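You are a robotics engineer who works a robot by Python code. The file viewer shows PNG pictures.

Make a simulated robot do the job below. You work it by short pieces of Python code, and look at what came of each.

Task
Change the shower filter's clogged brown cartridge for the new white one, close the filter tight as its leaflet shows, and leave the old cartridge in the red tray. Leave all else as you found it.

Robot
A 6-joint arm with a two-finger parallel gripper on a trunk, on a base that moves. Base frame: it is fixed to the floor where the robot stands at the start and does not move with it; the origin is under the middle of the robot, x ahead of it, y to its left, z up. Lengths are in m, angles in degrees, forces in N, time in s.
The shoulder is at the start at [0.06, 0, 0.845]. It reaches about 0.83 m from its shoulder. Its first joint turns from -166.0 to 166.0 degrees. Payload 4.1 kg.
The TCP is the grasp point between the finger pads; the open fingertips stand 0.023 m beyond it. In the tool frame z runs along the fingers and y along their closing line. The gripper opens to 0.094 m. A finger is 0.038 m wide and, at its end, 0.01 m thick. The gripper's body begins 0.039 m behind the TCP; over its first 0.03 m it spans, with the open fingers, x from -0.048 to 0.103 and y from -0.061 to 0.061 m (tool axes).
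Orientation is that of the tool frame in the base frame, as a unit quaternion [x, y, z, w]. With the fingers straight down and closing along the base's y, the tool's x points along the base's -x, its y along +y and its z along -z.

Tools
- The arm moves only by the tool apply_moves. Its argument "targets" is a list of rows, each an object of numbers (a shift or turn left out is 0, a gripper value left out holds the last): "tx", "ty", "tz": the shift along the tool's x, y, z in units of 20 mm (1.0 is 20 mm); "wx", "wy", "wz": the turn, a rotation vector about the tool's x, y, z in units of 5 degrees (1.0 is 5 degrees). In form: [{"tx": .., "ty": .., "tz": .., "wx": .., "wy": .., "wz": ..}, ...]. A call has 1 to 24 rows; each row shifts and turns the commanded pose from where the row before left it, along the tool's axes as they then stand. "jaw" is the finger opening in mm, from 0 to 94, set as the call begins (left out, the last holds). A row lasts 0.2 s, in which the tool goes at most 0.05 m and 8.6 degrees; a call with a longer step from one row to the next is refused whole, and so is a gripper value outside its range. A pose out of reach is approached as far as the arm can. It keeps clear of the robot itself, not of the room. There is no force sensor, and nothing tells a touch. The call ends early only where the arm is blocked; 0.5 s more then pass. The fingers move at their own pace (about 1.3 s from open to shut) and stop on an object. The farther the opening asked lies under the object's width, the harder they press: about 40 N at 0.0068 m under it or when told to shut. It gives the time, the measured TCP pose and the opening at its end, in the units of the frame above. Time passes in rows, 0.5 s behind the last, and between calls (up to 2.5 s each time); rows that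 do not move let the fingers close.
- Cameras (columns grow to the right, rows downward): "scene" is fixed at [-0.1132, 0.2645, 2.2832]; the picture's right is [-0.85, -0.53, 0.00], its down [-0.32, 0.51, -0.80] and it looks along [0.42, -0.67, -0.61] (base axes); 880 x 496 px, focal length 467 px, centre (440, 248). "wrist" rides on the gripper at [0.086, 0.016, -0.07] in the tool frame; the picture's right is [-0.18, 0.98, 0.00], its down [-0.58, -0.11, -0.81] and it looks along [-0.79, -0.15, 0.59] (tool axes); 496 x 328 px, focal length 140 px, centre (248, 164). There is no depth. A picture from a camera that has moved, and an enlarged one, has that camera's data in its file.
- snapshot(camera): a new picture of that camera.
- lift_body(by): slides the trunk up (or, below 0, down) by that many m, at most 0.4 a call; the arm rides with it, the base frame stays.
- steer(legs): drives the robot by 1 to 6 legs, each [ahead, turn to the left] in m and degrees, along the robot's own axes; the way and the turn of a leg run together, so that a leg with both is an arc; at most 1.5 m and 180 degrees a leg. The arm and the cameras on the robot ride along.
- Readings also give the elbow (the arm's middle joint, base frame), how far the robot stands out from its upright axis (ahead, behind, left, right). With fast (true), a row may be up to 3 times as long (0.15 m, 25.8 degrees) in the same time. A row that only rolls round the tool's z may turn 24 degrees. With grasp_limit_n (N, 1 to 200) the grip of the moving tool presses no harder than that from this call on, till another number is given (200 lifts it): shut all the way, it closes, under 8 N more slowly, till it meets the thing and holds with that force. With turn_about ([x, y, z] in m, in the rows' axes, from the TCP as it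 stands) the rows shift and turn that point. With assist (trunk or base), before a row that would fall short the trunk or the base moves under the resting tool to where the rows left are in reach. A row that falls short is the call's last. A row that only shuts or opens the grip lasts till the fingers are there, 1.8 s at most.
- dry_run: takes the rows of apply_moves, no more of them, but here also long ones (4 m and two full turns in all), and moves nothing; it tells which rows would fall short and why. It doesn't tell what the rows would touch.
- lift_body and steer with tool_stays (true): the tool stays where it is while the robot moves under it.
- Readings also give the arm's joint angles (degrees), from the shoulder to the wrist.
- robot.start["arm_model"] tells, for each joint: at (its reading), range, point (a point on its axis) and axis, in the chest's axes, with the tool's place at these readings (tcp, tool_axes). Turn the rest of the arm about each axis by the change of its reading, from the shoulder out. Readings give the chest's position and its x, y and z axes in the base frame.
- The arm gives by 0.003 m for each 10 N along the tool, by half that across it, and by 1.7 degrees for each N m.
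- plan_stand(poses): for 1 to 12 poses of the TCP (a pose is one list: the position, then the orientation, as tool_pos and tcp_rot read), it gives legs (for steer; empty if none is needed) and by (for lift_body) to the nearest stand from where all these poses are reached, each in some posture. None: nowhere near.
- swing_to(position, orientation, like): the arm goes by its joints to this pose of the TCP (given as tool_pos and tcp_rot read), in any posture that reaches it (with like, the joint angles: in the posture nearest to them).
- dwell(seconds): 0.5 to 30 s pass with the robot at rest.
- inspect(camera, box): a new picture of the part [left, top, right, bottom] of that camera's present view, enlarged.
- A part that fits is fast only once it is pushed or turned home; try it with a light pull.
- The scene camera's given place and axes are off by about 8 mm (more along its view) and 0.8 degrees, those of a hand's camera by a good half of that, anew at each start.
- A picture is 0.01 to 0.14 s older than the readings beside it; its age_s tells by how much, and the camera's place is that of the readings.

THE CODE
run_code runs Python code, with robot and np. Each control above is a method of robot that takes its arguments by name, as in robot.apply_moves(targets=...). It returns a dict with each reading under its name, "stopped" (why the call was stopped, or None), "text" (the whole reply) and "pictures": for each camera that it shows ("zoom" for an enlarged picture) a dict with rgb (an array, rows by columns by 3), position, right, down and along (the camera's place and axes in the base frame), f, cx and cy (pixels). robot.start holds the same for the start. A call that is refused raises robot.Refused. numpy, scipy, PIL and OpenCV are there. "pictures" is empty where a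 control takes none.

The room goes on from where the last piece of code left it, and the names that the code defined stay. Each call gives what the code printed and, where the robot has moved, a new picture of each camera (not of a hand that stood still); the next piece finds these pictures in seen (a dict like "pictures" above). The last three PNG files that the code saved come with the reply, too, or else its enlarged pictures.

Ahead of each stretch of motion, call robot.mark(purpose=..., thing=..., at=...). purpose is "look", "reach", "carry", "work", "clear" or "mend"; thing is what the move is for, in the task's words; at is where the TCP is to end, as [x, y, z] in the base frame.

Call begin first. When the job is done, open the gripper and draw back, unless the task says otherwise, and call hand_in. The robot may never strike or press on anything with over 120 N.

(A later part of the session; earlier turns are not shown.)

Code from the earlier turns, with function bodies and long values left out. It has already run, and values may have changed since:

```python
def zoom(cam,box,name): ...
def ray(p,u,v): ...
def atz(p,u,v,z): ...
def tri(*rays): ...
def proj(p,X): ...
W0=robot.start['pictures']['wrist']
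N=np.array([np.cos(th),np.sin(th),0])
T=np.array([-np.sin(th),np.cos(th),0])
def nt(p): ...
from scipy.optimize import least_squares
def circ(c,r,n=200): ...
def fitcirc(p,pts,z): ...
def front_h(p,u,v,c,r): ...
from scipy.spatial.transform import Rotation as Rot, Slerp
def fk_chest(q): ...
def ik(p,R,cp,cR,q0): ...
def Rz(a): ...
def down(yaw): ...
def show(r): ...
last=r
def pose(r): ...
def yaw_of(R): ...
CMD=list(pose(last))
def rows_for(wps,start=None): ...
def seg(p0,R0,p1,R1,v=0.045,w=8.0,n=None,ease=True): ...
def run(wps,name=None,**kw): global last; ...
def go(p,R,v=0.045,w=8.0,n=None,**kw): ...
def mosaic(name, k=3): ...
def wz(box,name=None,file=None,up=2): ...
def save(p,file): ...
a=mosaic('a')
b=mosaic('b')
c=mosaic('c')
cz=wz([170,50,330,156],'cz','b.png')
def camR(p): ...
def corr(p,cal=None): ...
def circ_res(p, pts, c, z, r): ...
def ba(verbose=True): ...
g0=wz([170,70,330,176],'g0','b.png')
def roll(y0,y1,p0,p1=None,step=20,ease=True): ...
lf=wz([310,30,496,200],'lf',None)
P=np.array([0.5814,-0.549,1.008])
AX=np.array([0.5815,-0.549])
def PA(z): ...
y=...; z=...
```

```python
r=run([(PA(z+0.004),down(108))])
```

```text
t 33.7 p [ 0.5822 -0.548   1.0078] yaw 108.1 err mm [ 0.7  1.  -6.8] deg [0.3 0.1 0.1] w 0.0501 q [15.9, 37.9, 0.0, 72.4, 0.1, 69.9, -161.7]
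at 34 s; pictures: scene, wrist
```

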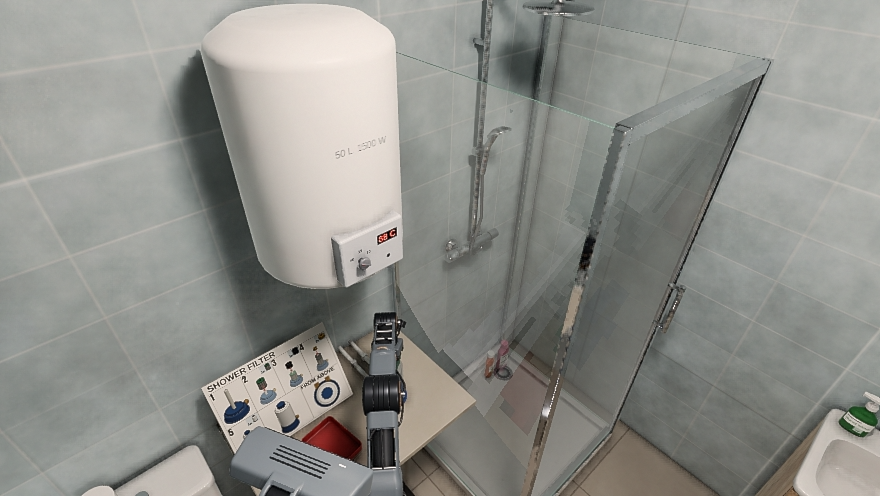

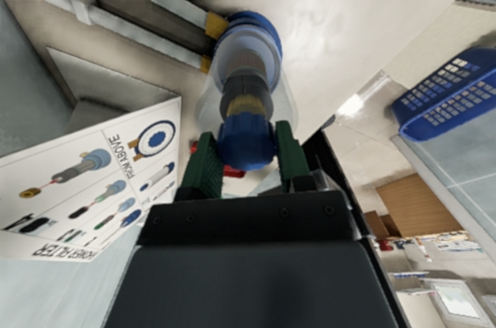

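```python
r=run([(PA(1.006),down(108))]*3,jaw=68)
r=run(roll(108,-212,PA(1.006),step=23))
r=run([(CMD[0],CMD[1])],jaw=0)
zg=r['tool_pos'][2]
g7=wz([170,70,330,176],'g7','a.png')
y=-212; z=1.006
for i,dy in enumerate((100,100,120)):
    z2=zg+0.004+(y+dy+212)/360*0.004
    r=run(roll(y,y+dy,PA(z),PA(z2),step=20)); y+=dy; z=z2
    if r['tool_pos'][2]-z>-0.002: print('free at',y); break
g8=wz([170,70,330,176],'g8','b.png');wz([190,0,310,80],'g8b','c.png');
```

```text
t 34.6 p [ 0.5822 -0.5478  1.0091] yaw 108.1 err mm [0.7 1.2 3.1] deg [-0.  -0.3  0.1] w 0.068 q [15.9, 37.8, 0.0, 72.4, 0.1, 69.5, -161.6] 
t 38.0 p [ 0.5807 -0.5486  1.0072] yaw 147.7 err mm [-0.8  0.4  1.2] deg [-0.1  0.  -0.3] w 0.068 q [15.9, 38.1, 0.0, 72.3, -0.1, 69.7, 158.7] 
t 39.2 p [ 0.5807 -0.5487  1.007 ] yaw 147.7 err mm [-0.8  0.3  1. ] deg [-0.1  0.  -0.3] w 0.05 q [15.9, 38.1, 0.0, 72.3, -0.1, 69.6, 158.7] 
t 40.9 p [ 0.5807 -0.548   1.0124] yaw -111.9 err mm [-0.8  1.   0.3] deg [-0.1 -0.1  0.1] w 0.05 q [16.0, 37.6, 0.0, 72.0, 0.0, 70.2, 58.3] 
free at -112
at 41 s; pictures: scene, wrist, a.png, b.png, c.png
```

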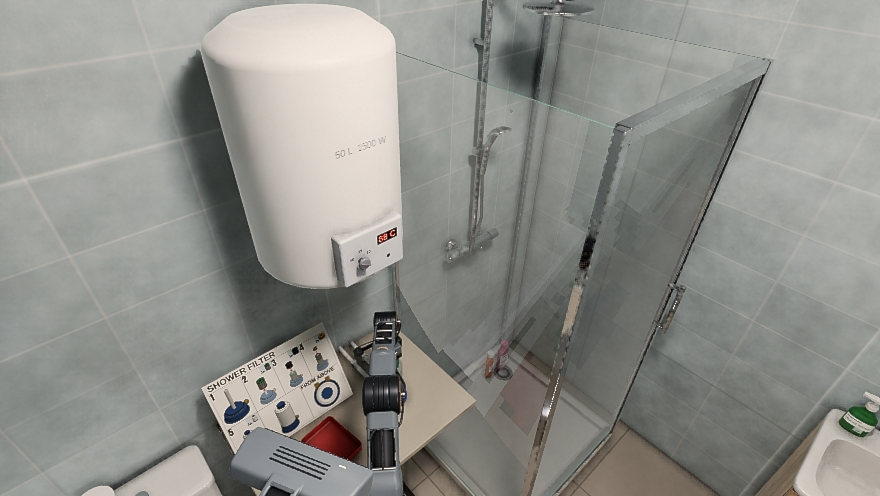

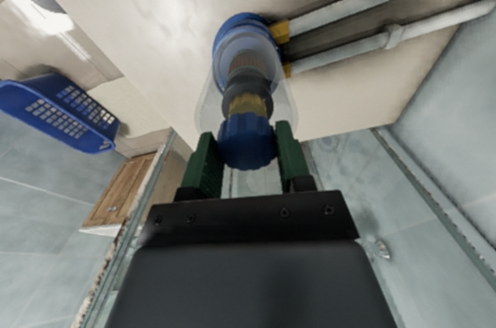

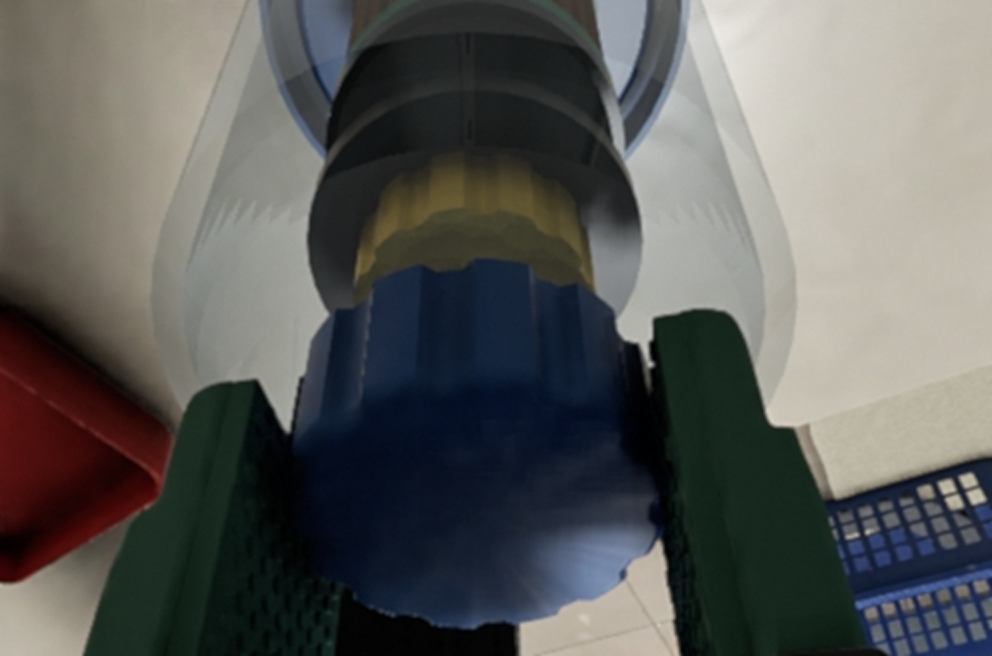

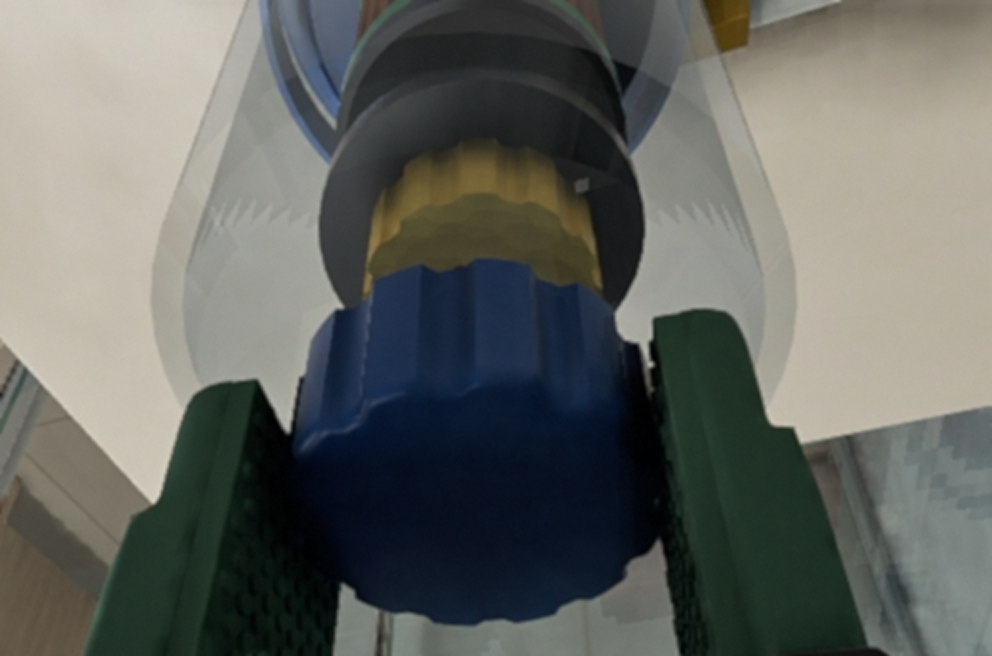

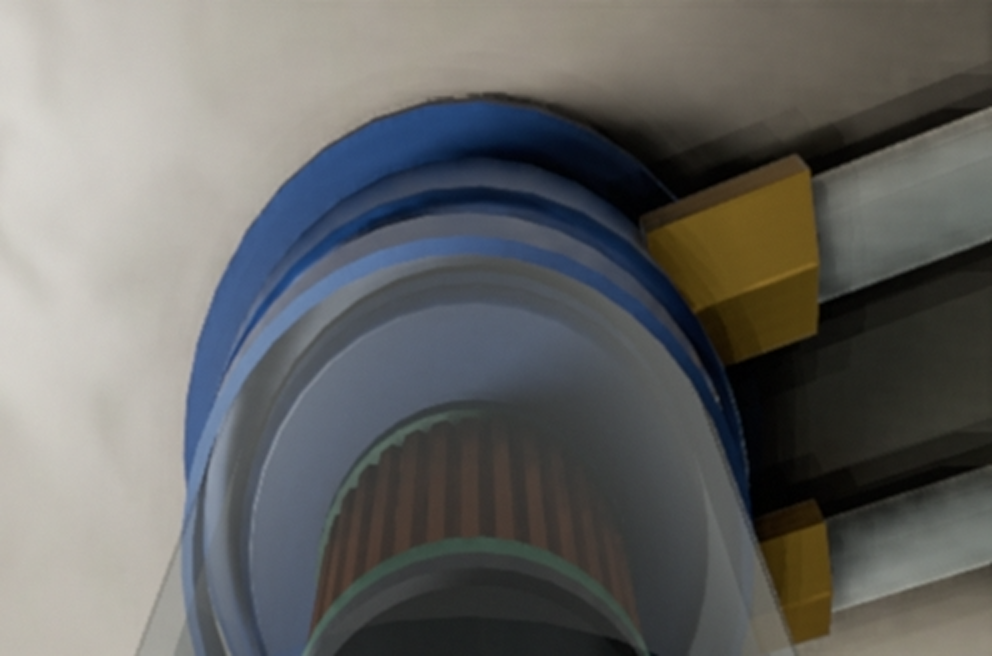

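```python
ca,cb,cc=corr(a),corr(b),corr(c)
X,e=tri(ray(cb,322,352),ray(cc,733,533)); print('chest corner',X,nt(X),e)
X,e=tri(ray(cb,270,410),ray(cc,738,580)); print('chest corner2',X,nt(X),e)
ZT=0.807
for n,(u,v) in dict(t1=(392,264),t2=(317,357),t3=(515,468)).items():
    X=atz(cc,u,v,ZT+0.028); print(n,X,nt(X))
X=atz(cc,360,498,ZT+0.057); print('new',X,nt(X))
print('filter',nt(PA(0)),'corner',nt(np.array([0.3122,-0.698,0])))
for (u,v) in [(1122,322),(655,478),(490,534)]: print(nt(atz(cc,u,v,ZT)))
def NT(n,t,z): return N*n+T*t+np.array([0,0,z])
# glass: foot of the corner post and back post
X,e=tri(ray(ca,552,145),ray(corr(dict(W0,tool=pose(robot.start))),190,24)); print('glass corner',X,nt(X),e)
```

```text
chest corner [ 0.2888 -0.2601  0.8075] [ 0.3505 -0.1679  0.8075] [0.00023754358307589624, 0.00023754358307590768]
chest corner2 [ 0.2596 -0.2421  0.8614] [ 0.3174 -0.159   0.8614] [0.0003133802330419122, 0.00031338023304195583]
t1 [ 0.6986 -0.3653  0.835 ] [ 0.7733 -0.1532  0.835 ]
t2 [ 0.7182 -0.2453  0.835 ] [ 0.7582 -0.0326  0.835 ]
t3 [ 0.5613 -0.2225  0.835 ] [ 0.6013 -0.055   0.835 ]
new [ 0.6533 -0.1084  0.864 ] [0.6573 0.0804 0.864 ]
filter [ 0.7128 -0.3625  0.    ] corner [ 0.4966 -0.5815  0.    ]
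[ 0.4961 -0.5814  0.807 ]
[ 0.4978 -0.1453  0.807 ]
[0.4972 0.132  0.807 ]
glass corner [ 0.0452 -0.6917 -0.0013] [ 0.2387 -0.6507 -0.0013] [0.006150352404230616, 0.006150352404230733]
at 41 s; pictures: none, as the robot has not moved
```

```python
def path(pts,Rs=None,v=0.04,rad=0.03,w=8.0,v0=0.012,v1=0.012,acc=0.016):
    """rounded polyline from the commanded pose through pts; Rs: orientation at each point"""
    P=[CMD[0]]+[np.array(p,float) for p in pts]
    Rs=[CMD[1]]+(list(Rs) if Rs is not None else [CMD[1]]*len(pts))
    dense=[];par=[]
    for i in range(len(P)-1):
        a_,b_=P[i],P[i+1];L=np.linalg.norm(b_-a_)
        ra=0 if i==0 else min(rad,L/2,np.linalg.norm(P[i]-P[i-1])/2)
        rb=0 if i==len(P)-2 else min(rad,L/2,np.linalg.norm(P[i+2]-P[i+1])/2)
        for k in np.linspace(ra/L,1-rb/L,60): dense.append(a_+(b_-a_)*k);par.append(i+k)
        if rb>0:
            L2=np.linalg.norm(P[i+2]-b_);s0=b_-(b_-a_)/L*rb;s1=b_+(P[i+2]-b_)/L2*rb
            for k in np.linspace(0,1,30)[1:-1]:
                dense.append((1-k)**2*s0+2*k*(1-k)*b_+k*k*s1);par.append(i+1-rb/L+(rb/L+rb/L2)*k)
    dense=np.array(dense);par=np.clip(np.array(par),0,len(P)-1)
    rots=Slerp(np.arange(len(P)),Rot.from_matrix(np.array(Rs)))(par)
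    ds=np.linalg.norm(np.diff(dense,axis=0),axis=1);da=np.degrees((rots[:-1].inv()*rots[1:]).magnitude())
    s=np.r_[0,np.cumsum(ds)];sm=(s[1:]+s[:-1])/2
    vv=np.minimum(v,np.minimum(np.sqrt(v0**2+2*acc*sm),np.sqrt(v1**2+2*acc*(s[-1]-sm))))
    t=np.r_[0,np.cumsum(np.maximum(ds/vv,da/w)+1e-9)];n=int(np.ceil(t[-1]))
    tt=np.linspace(0,t[-1],n+1)[1:]
    pp=np.stack([np.interp(tt,t,dense[:,k]) for k in range(3)],1);pr=np.interp(tt,t,par)
    RR=Slerp(np.arange(len(P)),Rot.from_matrix(np.array(Rs)))(np.clip(pr,0,len(P)-1)).as_matrix()
    return list(zip(pp,RR))
HS=NT(0.575,-0.49,0)[:2]; print(HS)
robot.mark(purpose='carry',thing="shower filter's housing",at=[*HS,0.97])
wps=path([PA(1.165),np.r_[HS,1.165],np.r_[HS,0.988]],v=0.04,rad=0.025,v0=0.004,acc=0.008)
print(len(wps)); print(robot.dry_run(targets=rows_for(wps[:24]))['text'])
```

```text
[ 0.4133 -0.6324]
16
every row is in reach
at 41 s; pictures: scene, wrist
```

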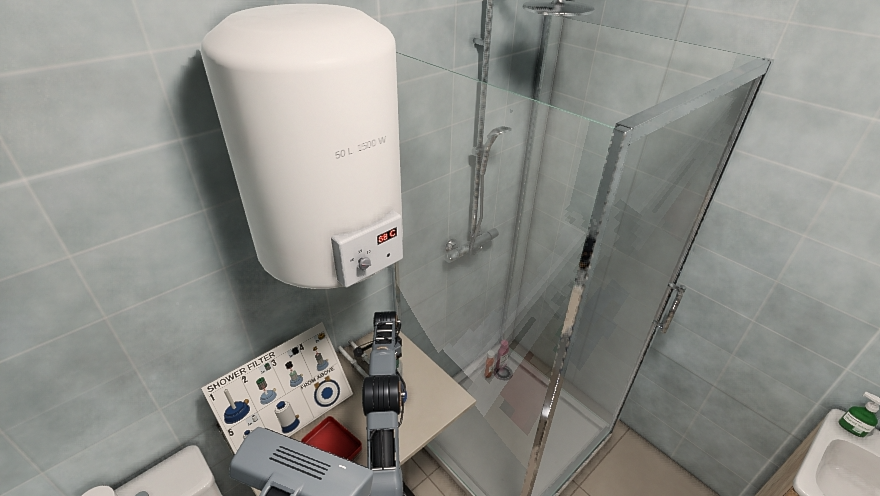

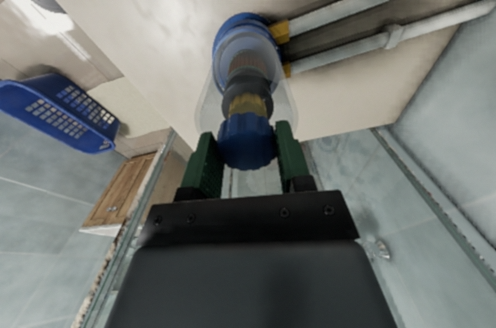

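```python
r=run(wps)
h1=mosaic('h1'); save(h1,'a.png')
```

```text
t 44.5 p [ 0.4134 -0.6331  0.9894] yaw -112.2 err mm [ 0.1 -0.7  1.4] deg [-0.3 -0.  -0.2] w 0.05 q [35.6, 38.9, 0.0, 73.9, 0.1, 67.1, 38.8]
at 44 s; pictures: scene, wrist, a.png
```

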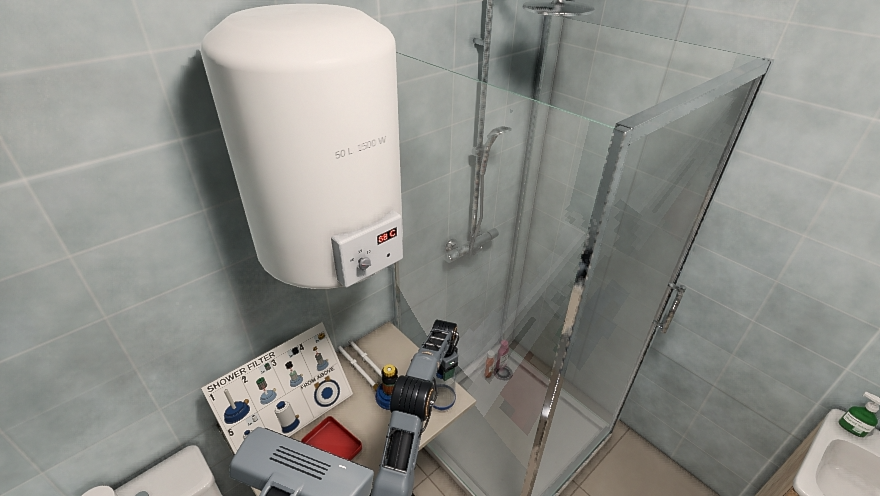

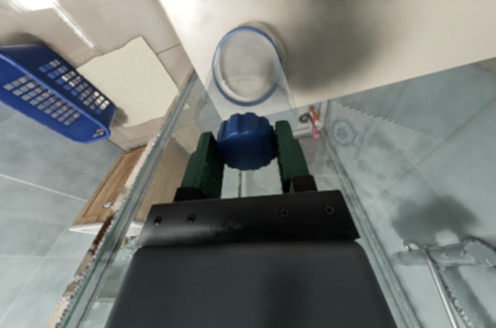

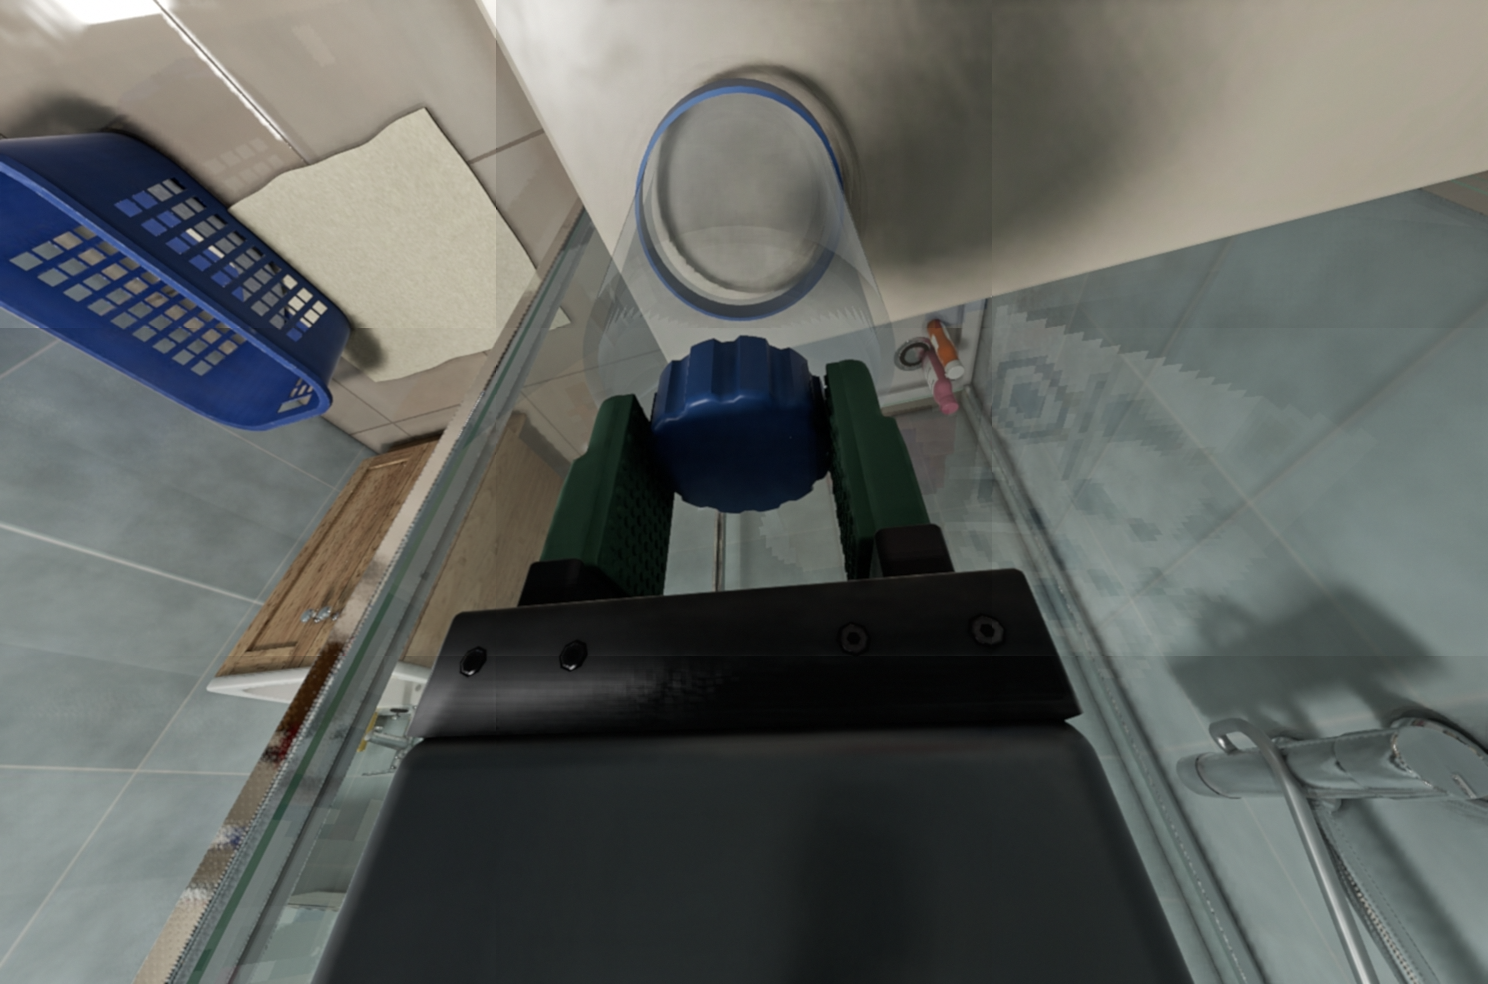

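```python
r=go(np.r_[HS,0.968],CMD[1],v=0.007)
while r['tool_pos'][2]-CMD[0][2]<0.003 and CMD[0][2]>0.955:
    r=go(CMD[0]-[0,0,0.003],CMD[1],n=1)
s1=zoom('scene',[365,350,465,415],'a.png')
wz([190,10,310,180],'h2','b.png');
```

```text
t 45.5 p [ 0.4149 -0.6325  0.9724] yaw -112.2 err mm [ 1.6 -0.1  4.4] deg [-0.3 -0.  -0.2] w 0.05 q [35.6, 40.1, 0.0, 75.2, 0.0, 64.6, 38.9]
at 46 s; pictures: scene, wrist, a.png, b.png
```

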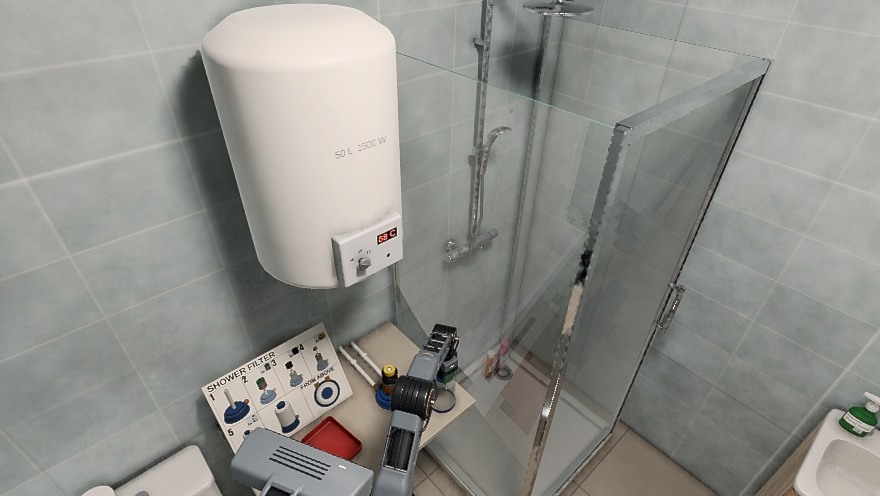

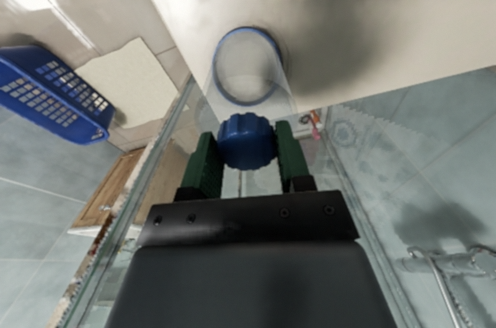

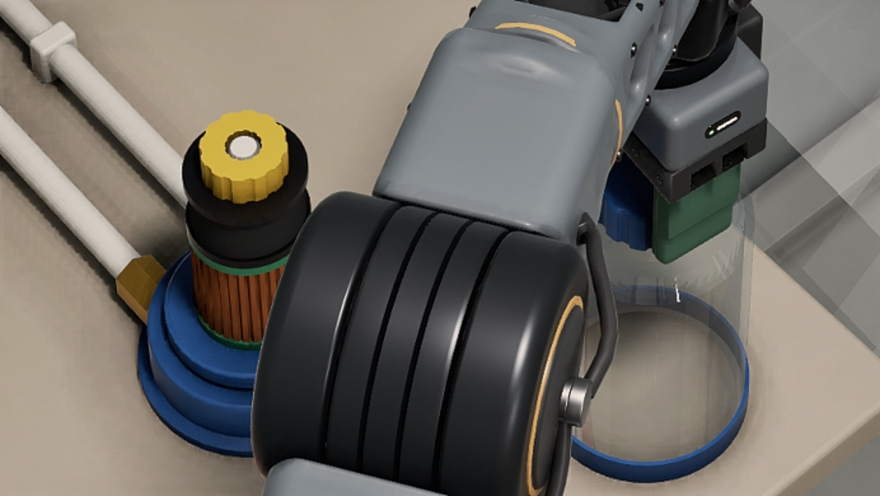

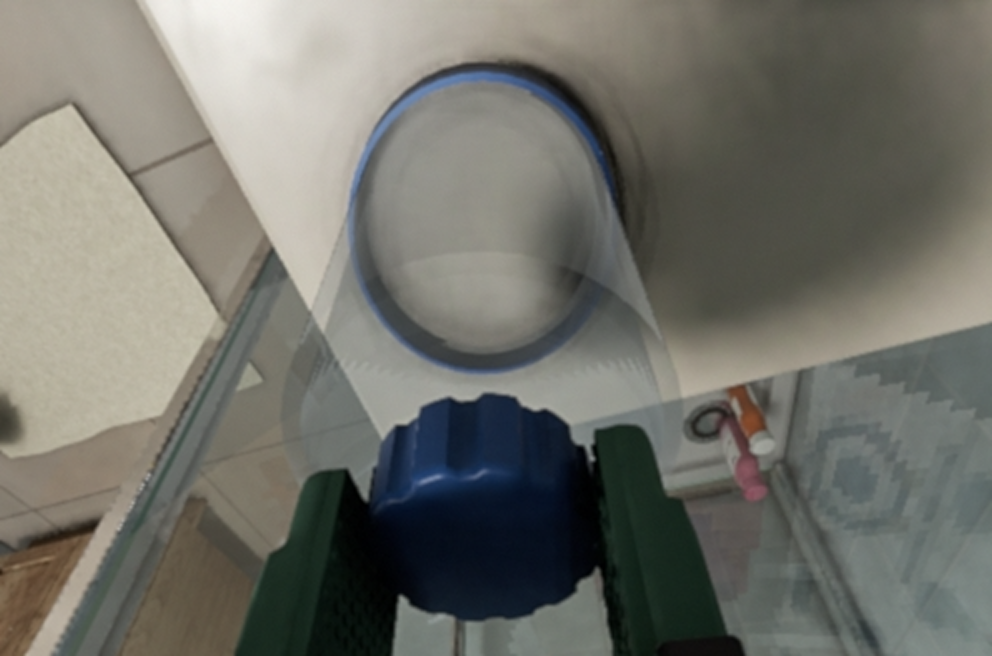

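```python
HOUS=pose(last)
robot.mark(purpose='clear',thing="shower filter's housing",at=[*HS,1.02])
r=run([(np.r_[HS,0.970],CMD[1])]*3,jaw=66)
robot.mark(purpose='reach',thing="brass nut",at=[*AX,0.97])
wps=path([np.r_[HS,1.025],PA(1.025),PA(1.0)],[down(-112),down(-205),down(-212)],rad=0.02,w=8.3)
r=run(wps)
n0=wz([180,30,320,170],'n0','a.png')
```

```text
t 46.3 p [ 0.4127 -0.6326  0.9703] yaw -112.2 err mm [-0.6 -0.2  0.3] deg [-0.1 -0.1 -0.2] w 0.0659 q [35.7, 40.1, 0.0, 75.2, 0.1, 64.5, 38.8] 
t 49.8 p [ 0.5805 -0.5481  1.0005] yaw 148.2 err mm [-1.   0.9  0.5] deg [-0.1 -0.1  0.2] w 0.0659 q [15.9, 38.3, 0.0, 73.1, 0.1, 68.6, 158.4]
at 50 s; pictures: scene, wrist, a.png
```

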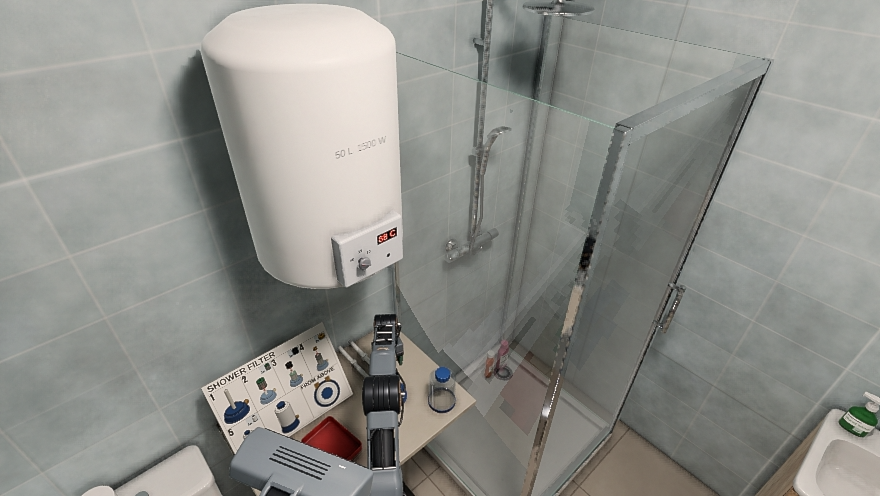

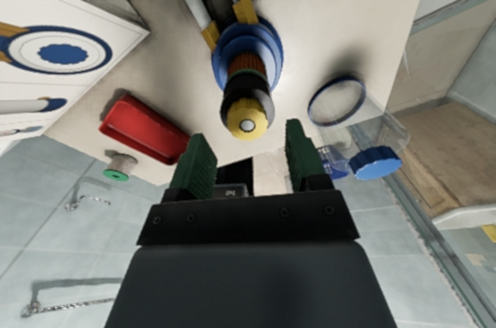

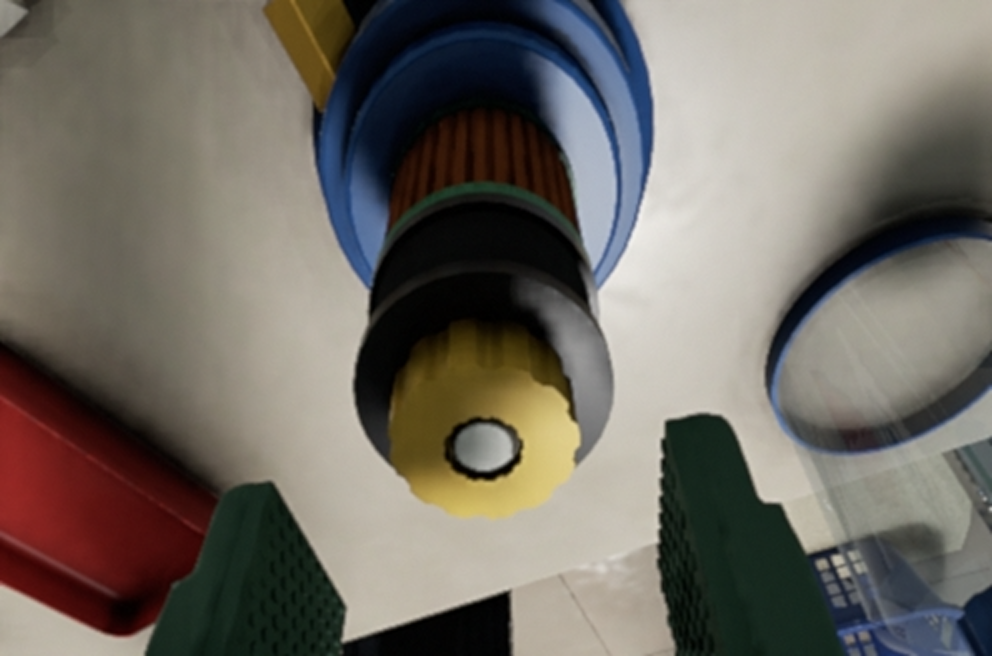

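```python
def on_axis(p,pts,z0,r0,ax=None,fixr=False):
    ax=AX if ax is None else ax; q=corr(p)
    if fixr:
        s=least_squares(lambda x:circ_res(q,pts,ax,x[0],r0),[z0],x_scale=1e-3); return s.x,np.abs(s.fun).max().round(1)
    s=least_squares(lambda x:circ_res(q,pts,ax,x[0],x[1]),[z0,r0],x_scale=1e-3); return s.x,np.abs(s.fun).max().round(1)
nz=wz([218,88,278,148],'nz','a.png')
print('nut top',on_axis(n0,[(389,440),(400,480),(440,511),(490,519),(545,503),(575,468),(581,432),(565,392),(520,366),(470,362),(420,383)],.96,.02))
print('hole',on_axis(n0,[(446,448),(484,417),(523,448),(484,480)],.96,.009))
print('post',on_axis(n0,[(454,446),(484,421),(514,446),(484,472)],.96,.007))
print('spacer top',on_axis(n0,[(354,385),(365,430),(388,462),(613,380),(603,430),(580,463),(370,330),(420,285),(480,270)],.945,.029))
print('nut bot',on_axis(n0,[(470,320),(430,335),(520,325)],.945,.02,fixr=True))
print('green',on_axis(n0,[(388,232),(420,198),(480,182),(540,197),(575,228)],.905,.029))
print('boss',on_axis(n0,[(347,190),(360,110),(410,48),(480,25),(550,45),(600,105),(620,180),(610,240),(360,245)],.85,.045))
```

```text
nut top (array([0.9606, 0.02  ]), np.float64(9.5))
hole (array([0.9608, 0.008 ]), np.float64(7.0))
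post (array([0.96  , 0.0063]), np.float64(6.8))
spacer top (array([0.945 , 0.0281]), np.float64(5.7))
nut bot (array([0.9467]), np.float64(3.7))
green (array([0.9052, 0.0288]), np.float64(3.7))
boss (array([0.8423, 0.0421]), np.float64(4.7))
at 50 s; pictures: a.png
```

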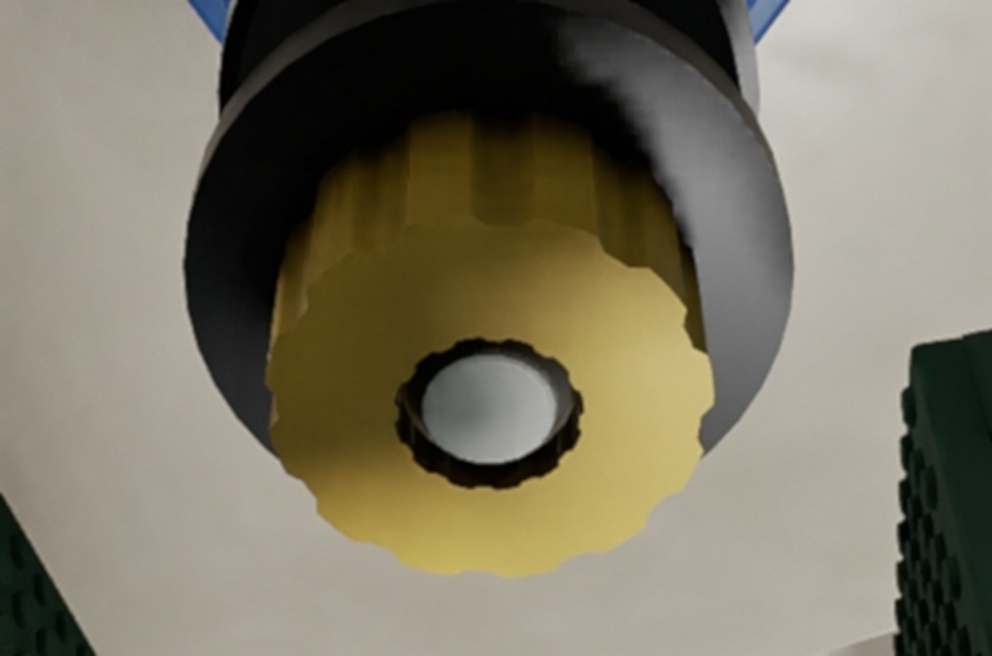

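```python
def tool_ray(p,u,v):
    q=corr(p);o,d=ray(q,u,v);tp,tR=p['tool'];return tR.T@(o-tp),tR.T@d
fz=wz([180,120,240,190],'fz','a.png')
A=[];B=[]
for p,w,pts in [(a,.094,[(566,411),(614,480)]),(c,.075,[(596,404),(641,478)]),(n0,.0659,[(274,486),(344,603)]),(g0,.0503,[(258,385),(290,438)]),(cz,.075,[(172,520),(255,652)])]:
    for u,v in pts:
        o,d=tool_ray(p,u,v); t=(-w/2-o[1])/d[1]; print(w,(o+t*d)*1000)
        s=d[1]/d[2]; A.append([s,1]);B.append(-w/2-o[1]+s*o[2])
sol=np.linalg.lstsq(np.array(A),np.array(B),rcond=None)[0]; print('tip z, pad offset',sol*1000, (np.array(A)@sol-B)*1000)
print('post',fitcirc(corr(nz),[(423,408),(440,368),(490,354),(540,370),(557,408),(538,449),(490,464),(440,447)],0.960),fitcirc(corr(nz),[(394,408),(490,337),(584,408),(490,490)],0.9606))
```

```text
0.094 [ 14.1181 -47.      20.1121]
0.094 [-18.0981 -47.      19.4229]
0.075 [ 15.4356 -37.5     19.3215]
0.075 [-17.9485 -37.5     18.4279]
0.0659 [ 17.6312 -32.95    18.0496]
0.0659 [-15.8256 -32.95    17.9177]
0.0503 [ 18.7163 -25.15    16.6855]
0.0503 [  7.9828 -25.15    17.7668]
0.075 [ 16.9025 -37.5     18.5296]
0.075 [-11.2462 -37.5     18.3237]
tip z, pad offset [25.0232  3.9641] [ 0.393  -0.1391  0.4062 -0.1927 -0.1205 -0.2041 -0.1679  0.4124 -0.1239
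 -0.2633]
post (array([ 0.5808, -0.5496,  0.0061]), np.float64(0.00017779860370574323)) (array([ 0.5807, -0.5494,  0.0084]), np.float64(3.5824979183663244e-05))
at 50 s; pictures: a.png
```

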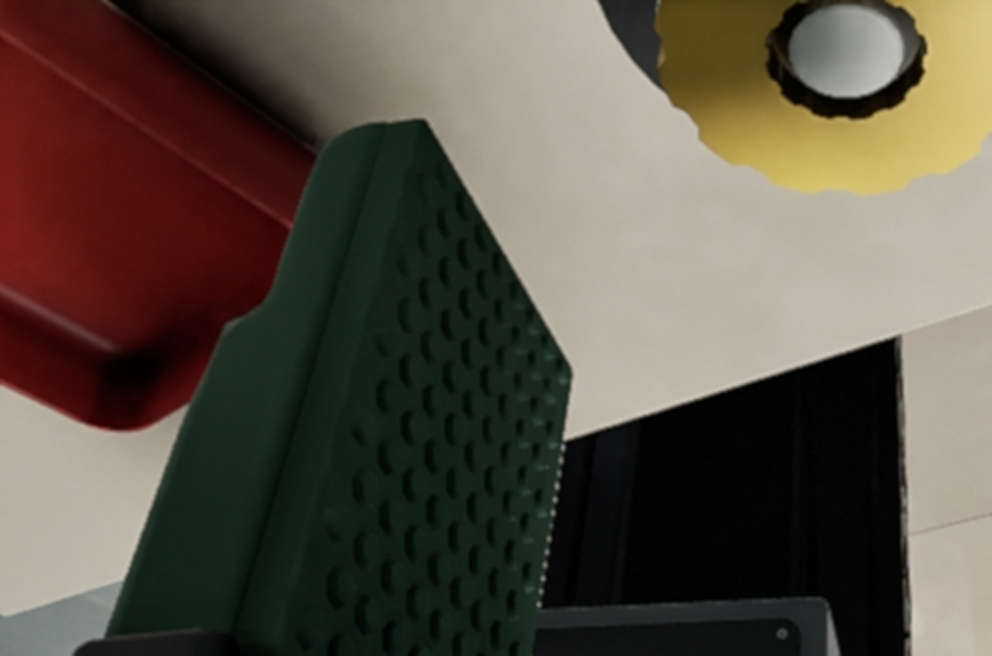

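```python
AX=np.array([0.5813,-0.5492])
r=go(PA(0.9705),down(-212),v=0.012,jaw=58)
r=run([(CMD[0],CMD[1])],jaw=0)
zg=r['tool_pos'][2]; NUT0=zg
m0=wz([190,80,310,180],'m0','a.png')
robot.mark(purpose='work',thing="brass nut",at=[*AX,0.975])
r=run(roll(-212,-167,PA(0.9705),PA(zg+0.001),step=10))
m1=wz([190,80,310,180],'m1','b.png')
```

```text
t 51.0 p [ 0.5812 -0.547   0.9725] yaw 148.2 err mm [-0.1  2.2  2. ] deg [-0.1 -0.1  0.2] w 0.0579 q [15.9, 40.0, 0.0, 75.2, 0.1, 64.6, 158.4] 
t 52.2 p [ 0.5809 -0.5475  0.9722] yaw 148.1 err mm [-0.4  1.7  1.7] deg [-0.1 -0.1  0.1] w 0.0371 q [16.0, 40.1, 0.0, 75.2, 0.0, 64.6, 158.4] 
t 53.7 p [ 0.5815 -0.5487  0.9713] yaw -167.4 err mm [ 0.2  0.5 -1.9] deg [-0.1  0.1 -0.4] w 0.0371 q [16.0, 40.0, 0.0, 75.2, -0.2, 64.7, 113.8]
at 54 s; pictures: scene, wrist, a.png, b.png
```

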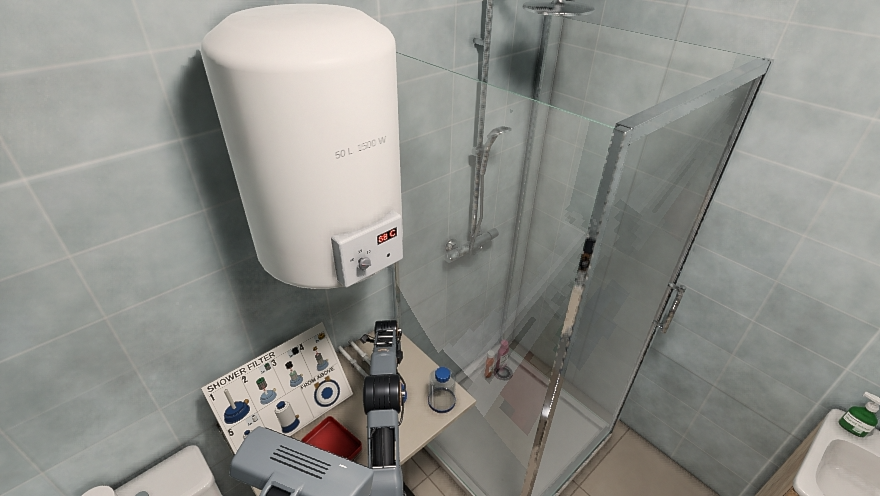

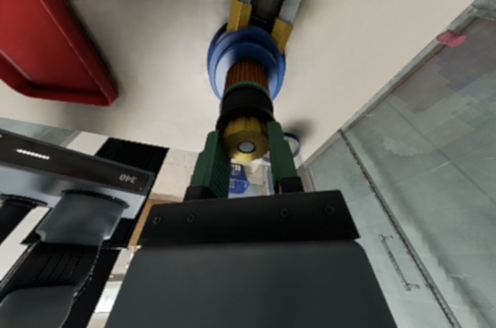

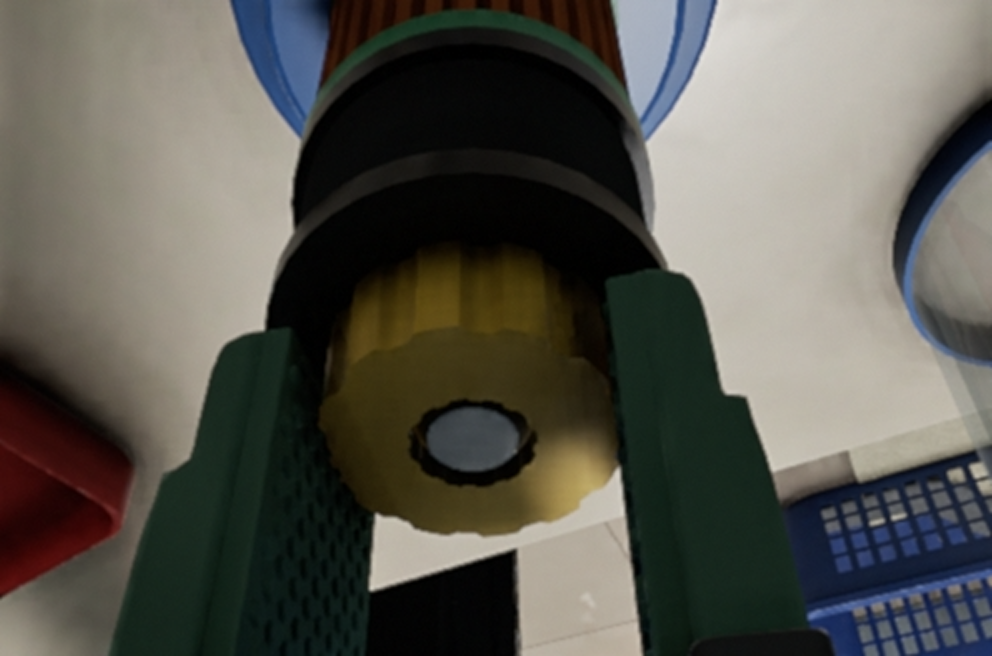

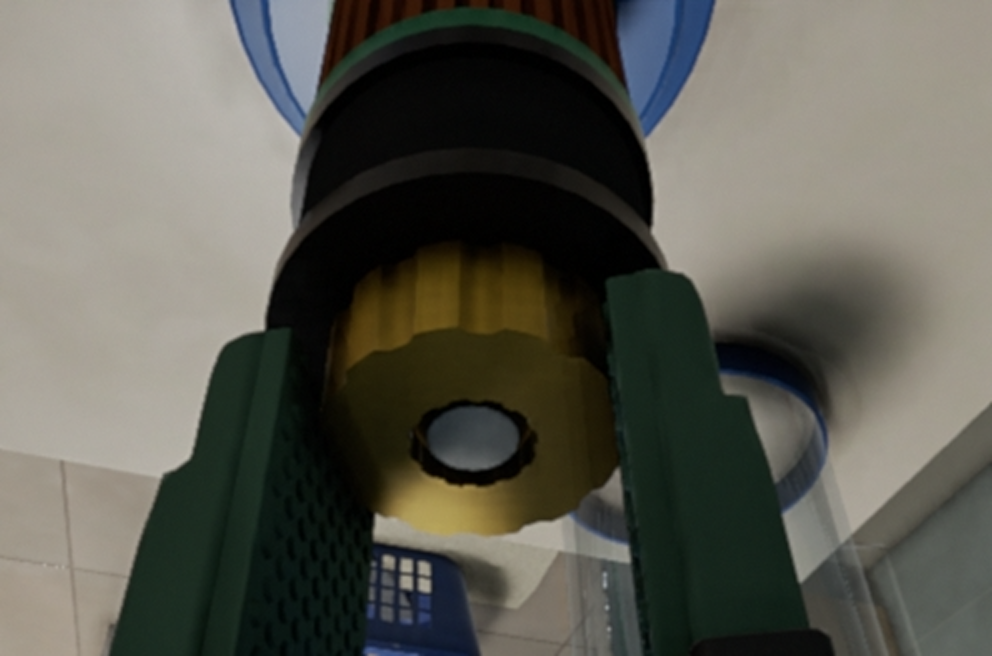

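```python
y=-167; z=CMD[0][2]
for i,dy in enumerate((135,140)):
    z2=0.9715+0.004+(y+dy+212)/360*0.003
    r=run(roll(y,y+dy,PA(z),PA(z2),step=22)); y+=dy; z=z2
    wz([190,80,310,180],'m%d'%(i+2),'ab'[i]+'.png')
    if r['tool_pos'][2]-z>-0.0005: print('free at',y); break
```

```text
t 55.8 p [ 0.5831 -0.5498  0.973 ] yaw -32.2 err mm [ 1.8 -0.6 -4. ] deg [-0.3 -0.2 -0.2] w 0.0372 q [15.9, 40.0, 0.0, 75.0, 0.1, 64.7, -21.5] 
t 57.9 p [ 0.581  -0.5474  0.9724] yaw 108.1 err mm [-0.3  1.8 -5.8] deg [ 0.2 -0.1  0.1] w 0.0367 q [15.9, 39.9, 0.0, 75.1, 0.1, 65.0, -161.8]
at 58 s; pictures: scene, wrist, a.png, b.png
```

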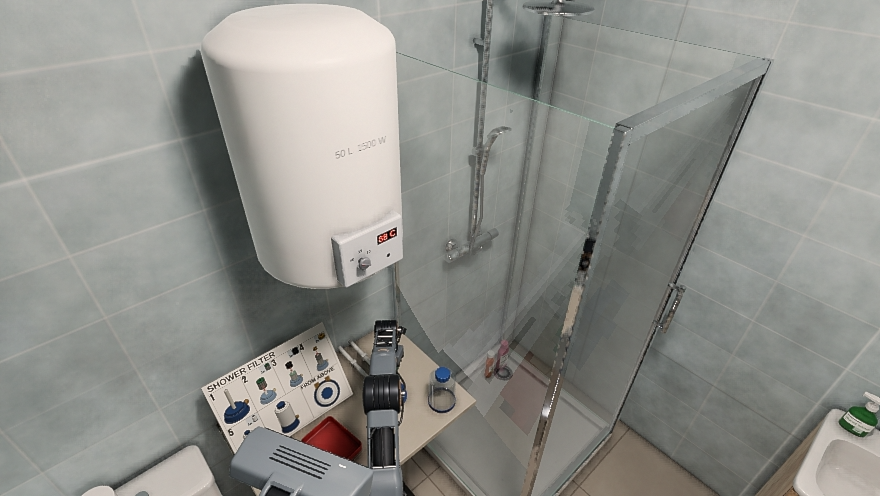

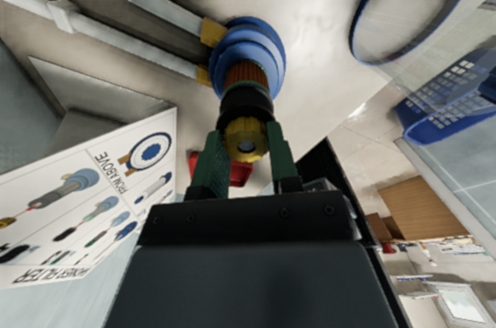

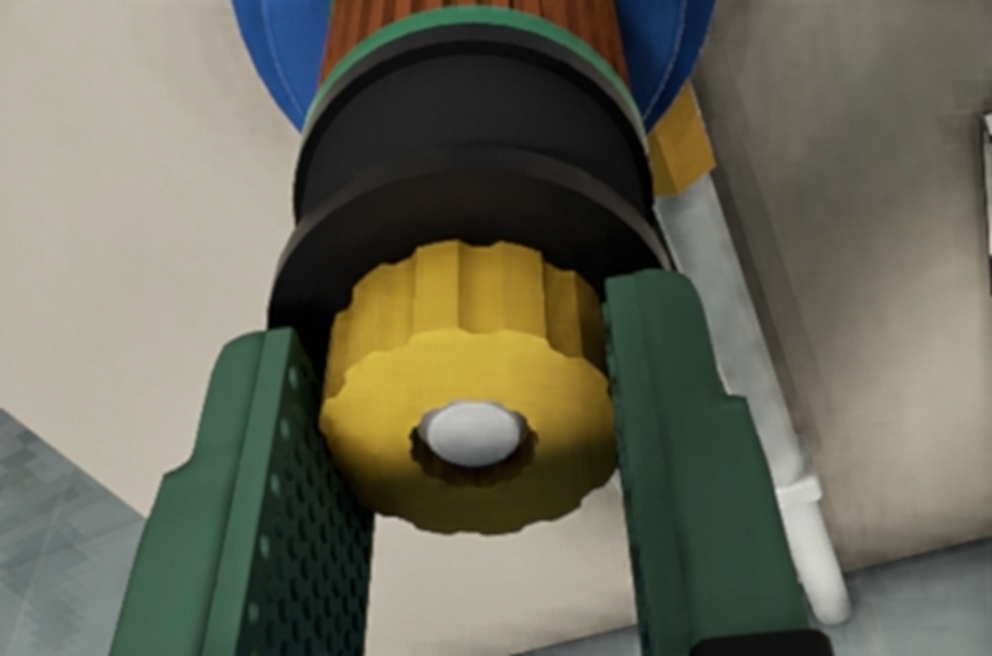

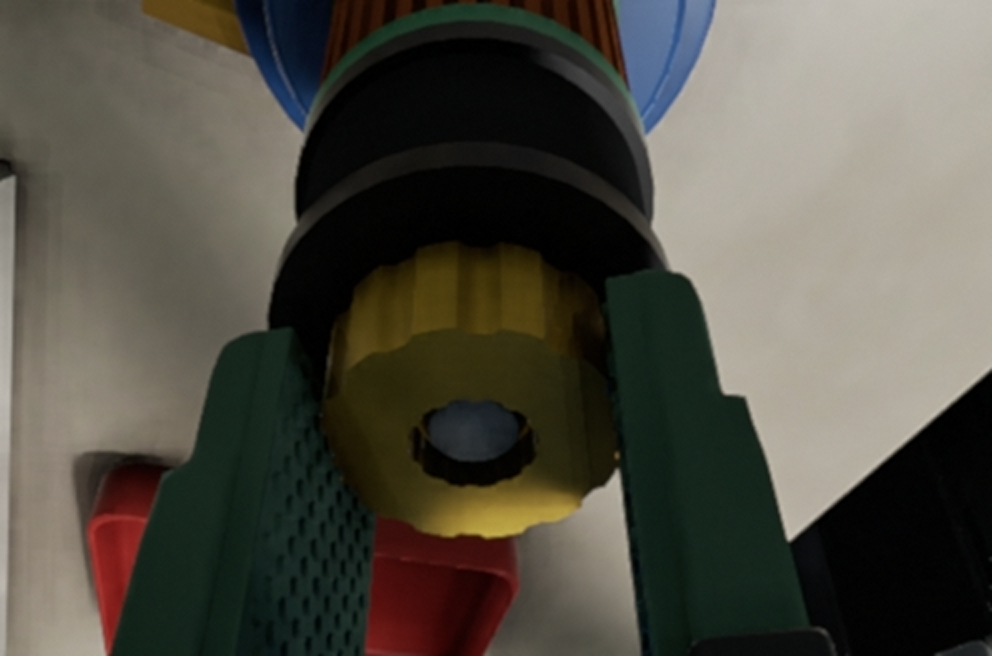

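```python
AX=np.array([0.5815,-0.5497])
def stroke_off(zc,pitch,stages,jaw,tag):
    r=run([(PA(zc),down(108))]*3,jaw=jaw)
    r=run(roll(108,-212,PA(zc),step=23))
    r=run([(CMD[0],CMD[1])],jaw=0)
    y=-212; z=zc
    for i,dy in enumerate(stages):
        z2=zc+0.005+(y+dy+212)/360*pitch
        r=run(roll(y,y+dy,PA(z),PA(z2),step=22)); y+=dy; z=z2
        wz([190,80,310,180],tag+str(i),'abc'[i]+'.png')
        if r['tool_pos'][2]-z>-0.0007: print('free at',y); break
    return y
y=stroke_off(0.9715,0.002,(100,130,90),54,'m4')
```

```text
t 58.8 p [ 0.5808 -0.5489  0.9746] yaw 108.2 err mm [-0.7  0.8  3.1] deg [ 0.  -0.2  0.2] w 0.0535 q [16.0, 40.1, 0.0, 74.9, 0.1, 65.0, -161.9] 
t 62.3 p [ 0.5815 -0.5483  0.9721] yaw 147.7 err mm [0.  1.4 0.6] deg [ 0.3  0.  -0.3] w 0.0535 q [15.9, 40.3, 0.0, 74.6, 0.1, 65.2, 158.7] 
t 63.2 p [ 0.5814 -0.5485  0.972 ] yaw 148.0 err mm [-0.1  1.2  0.5] deg [ 0.   0.1 -0. ] w 0.036 q [15.9, 40.3, 0.0, 74.6, 0.0, 65.2, 158.5] 
t 64.8 p [ 0.5819 -0.5491  0.975 ] yaw -112.0 err mm [ 0.4  0.6 -2.1] deg [-0.1  0.1 -0. ] w 0.036 q [15.9, 40.0, 0.0, 74.8, -0.2, 65.0, 58.6] 
t 66.6 p [ 0.5818 -0.55    0.974 ] yaw 18.1 err mm [ 0.3 -0.3 -3.8] deg [ 0.  -0.1  0.1] w 0.036 q [15.9, 39.9, 0.0, 74.9, 0.1, 65.1, -71.6] 
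t 68.1 p [ 0.5815 -0.5489  0.975 ] yaw 108.3 err mm [ 0.   0.8 -3.3] deg [0.2 0.  0.3] w 0.036 q [15.9, 39.9, 0.0, 74.8, 0.1, 65.3, -161.7]
at 68 s; pictures: scene, wrist, a.png, b.png, c.png
```

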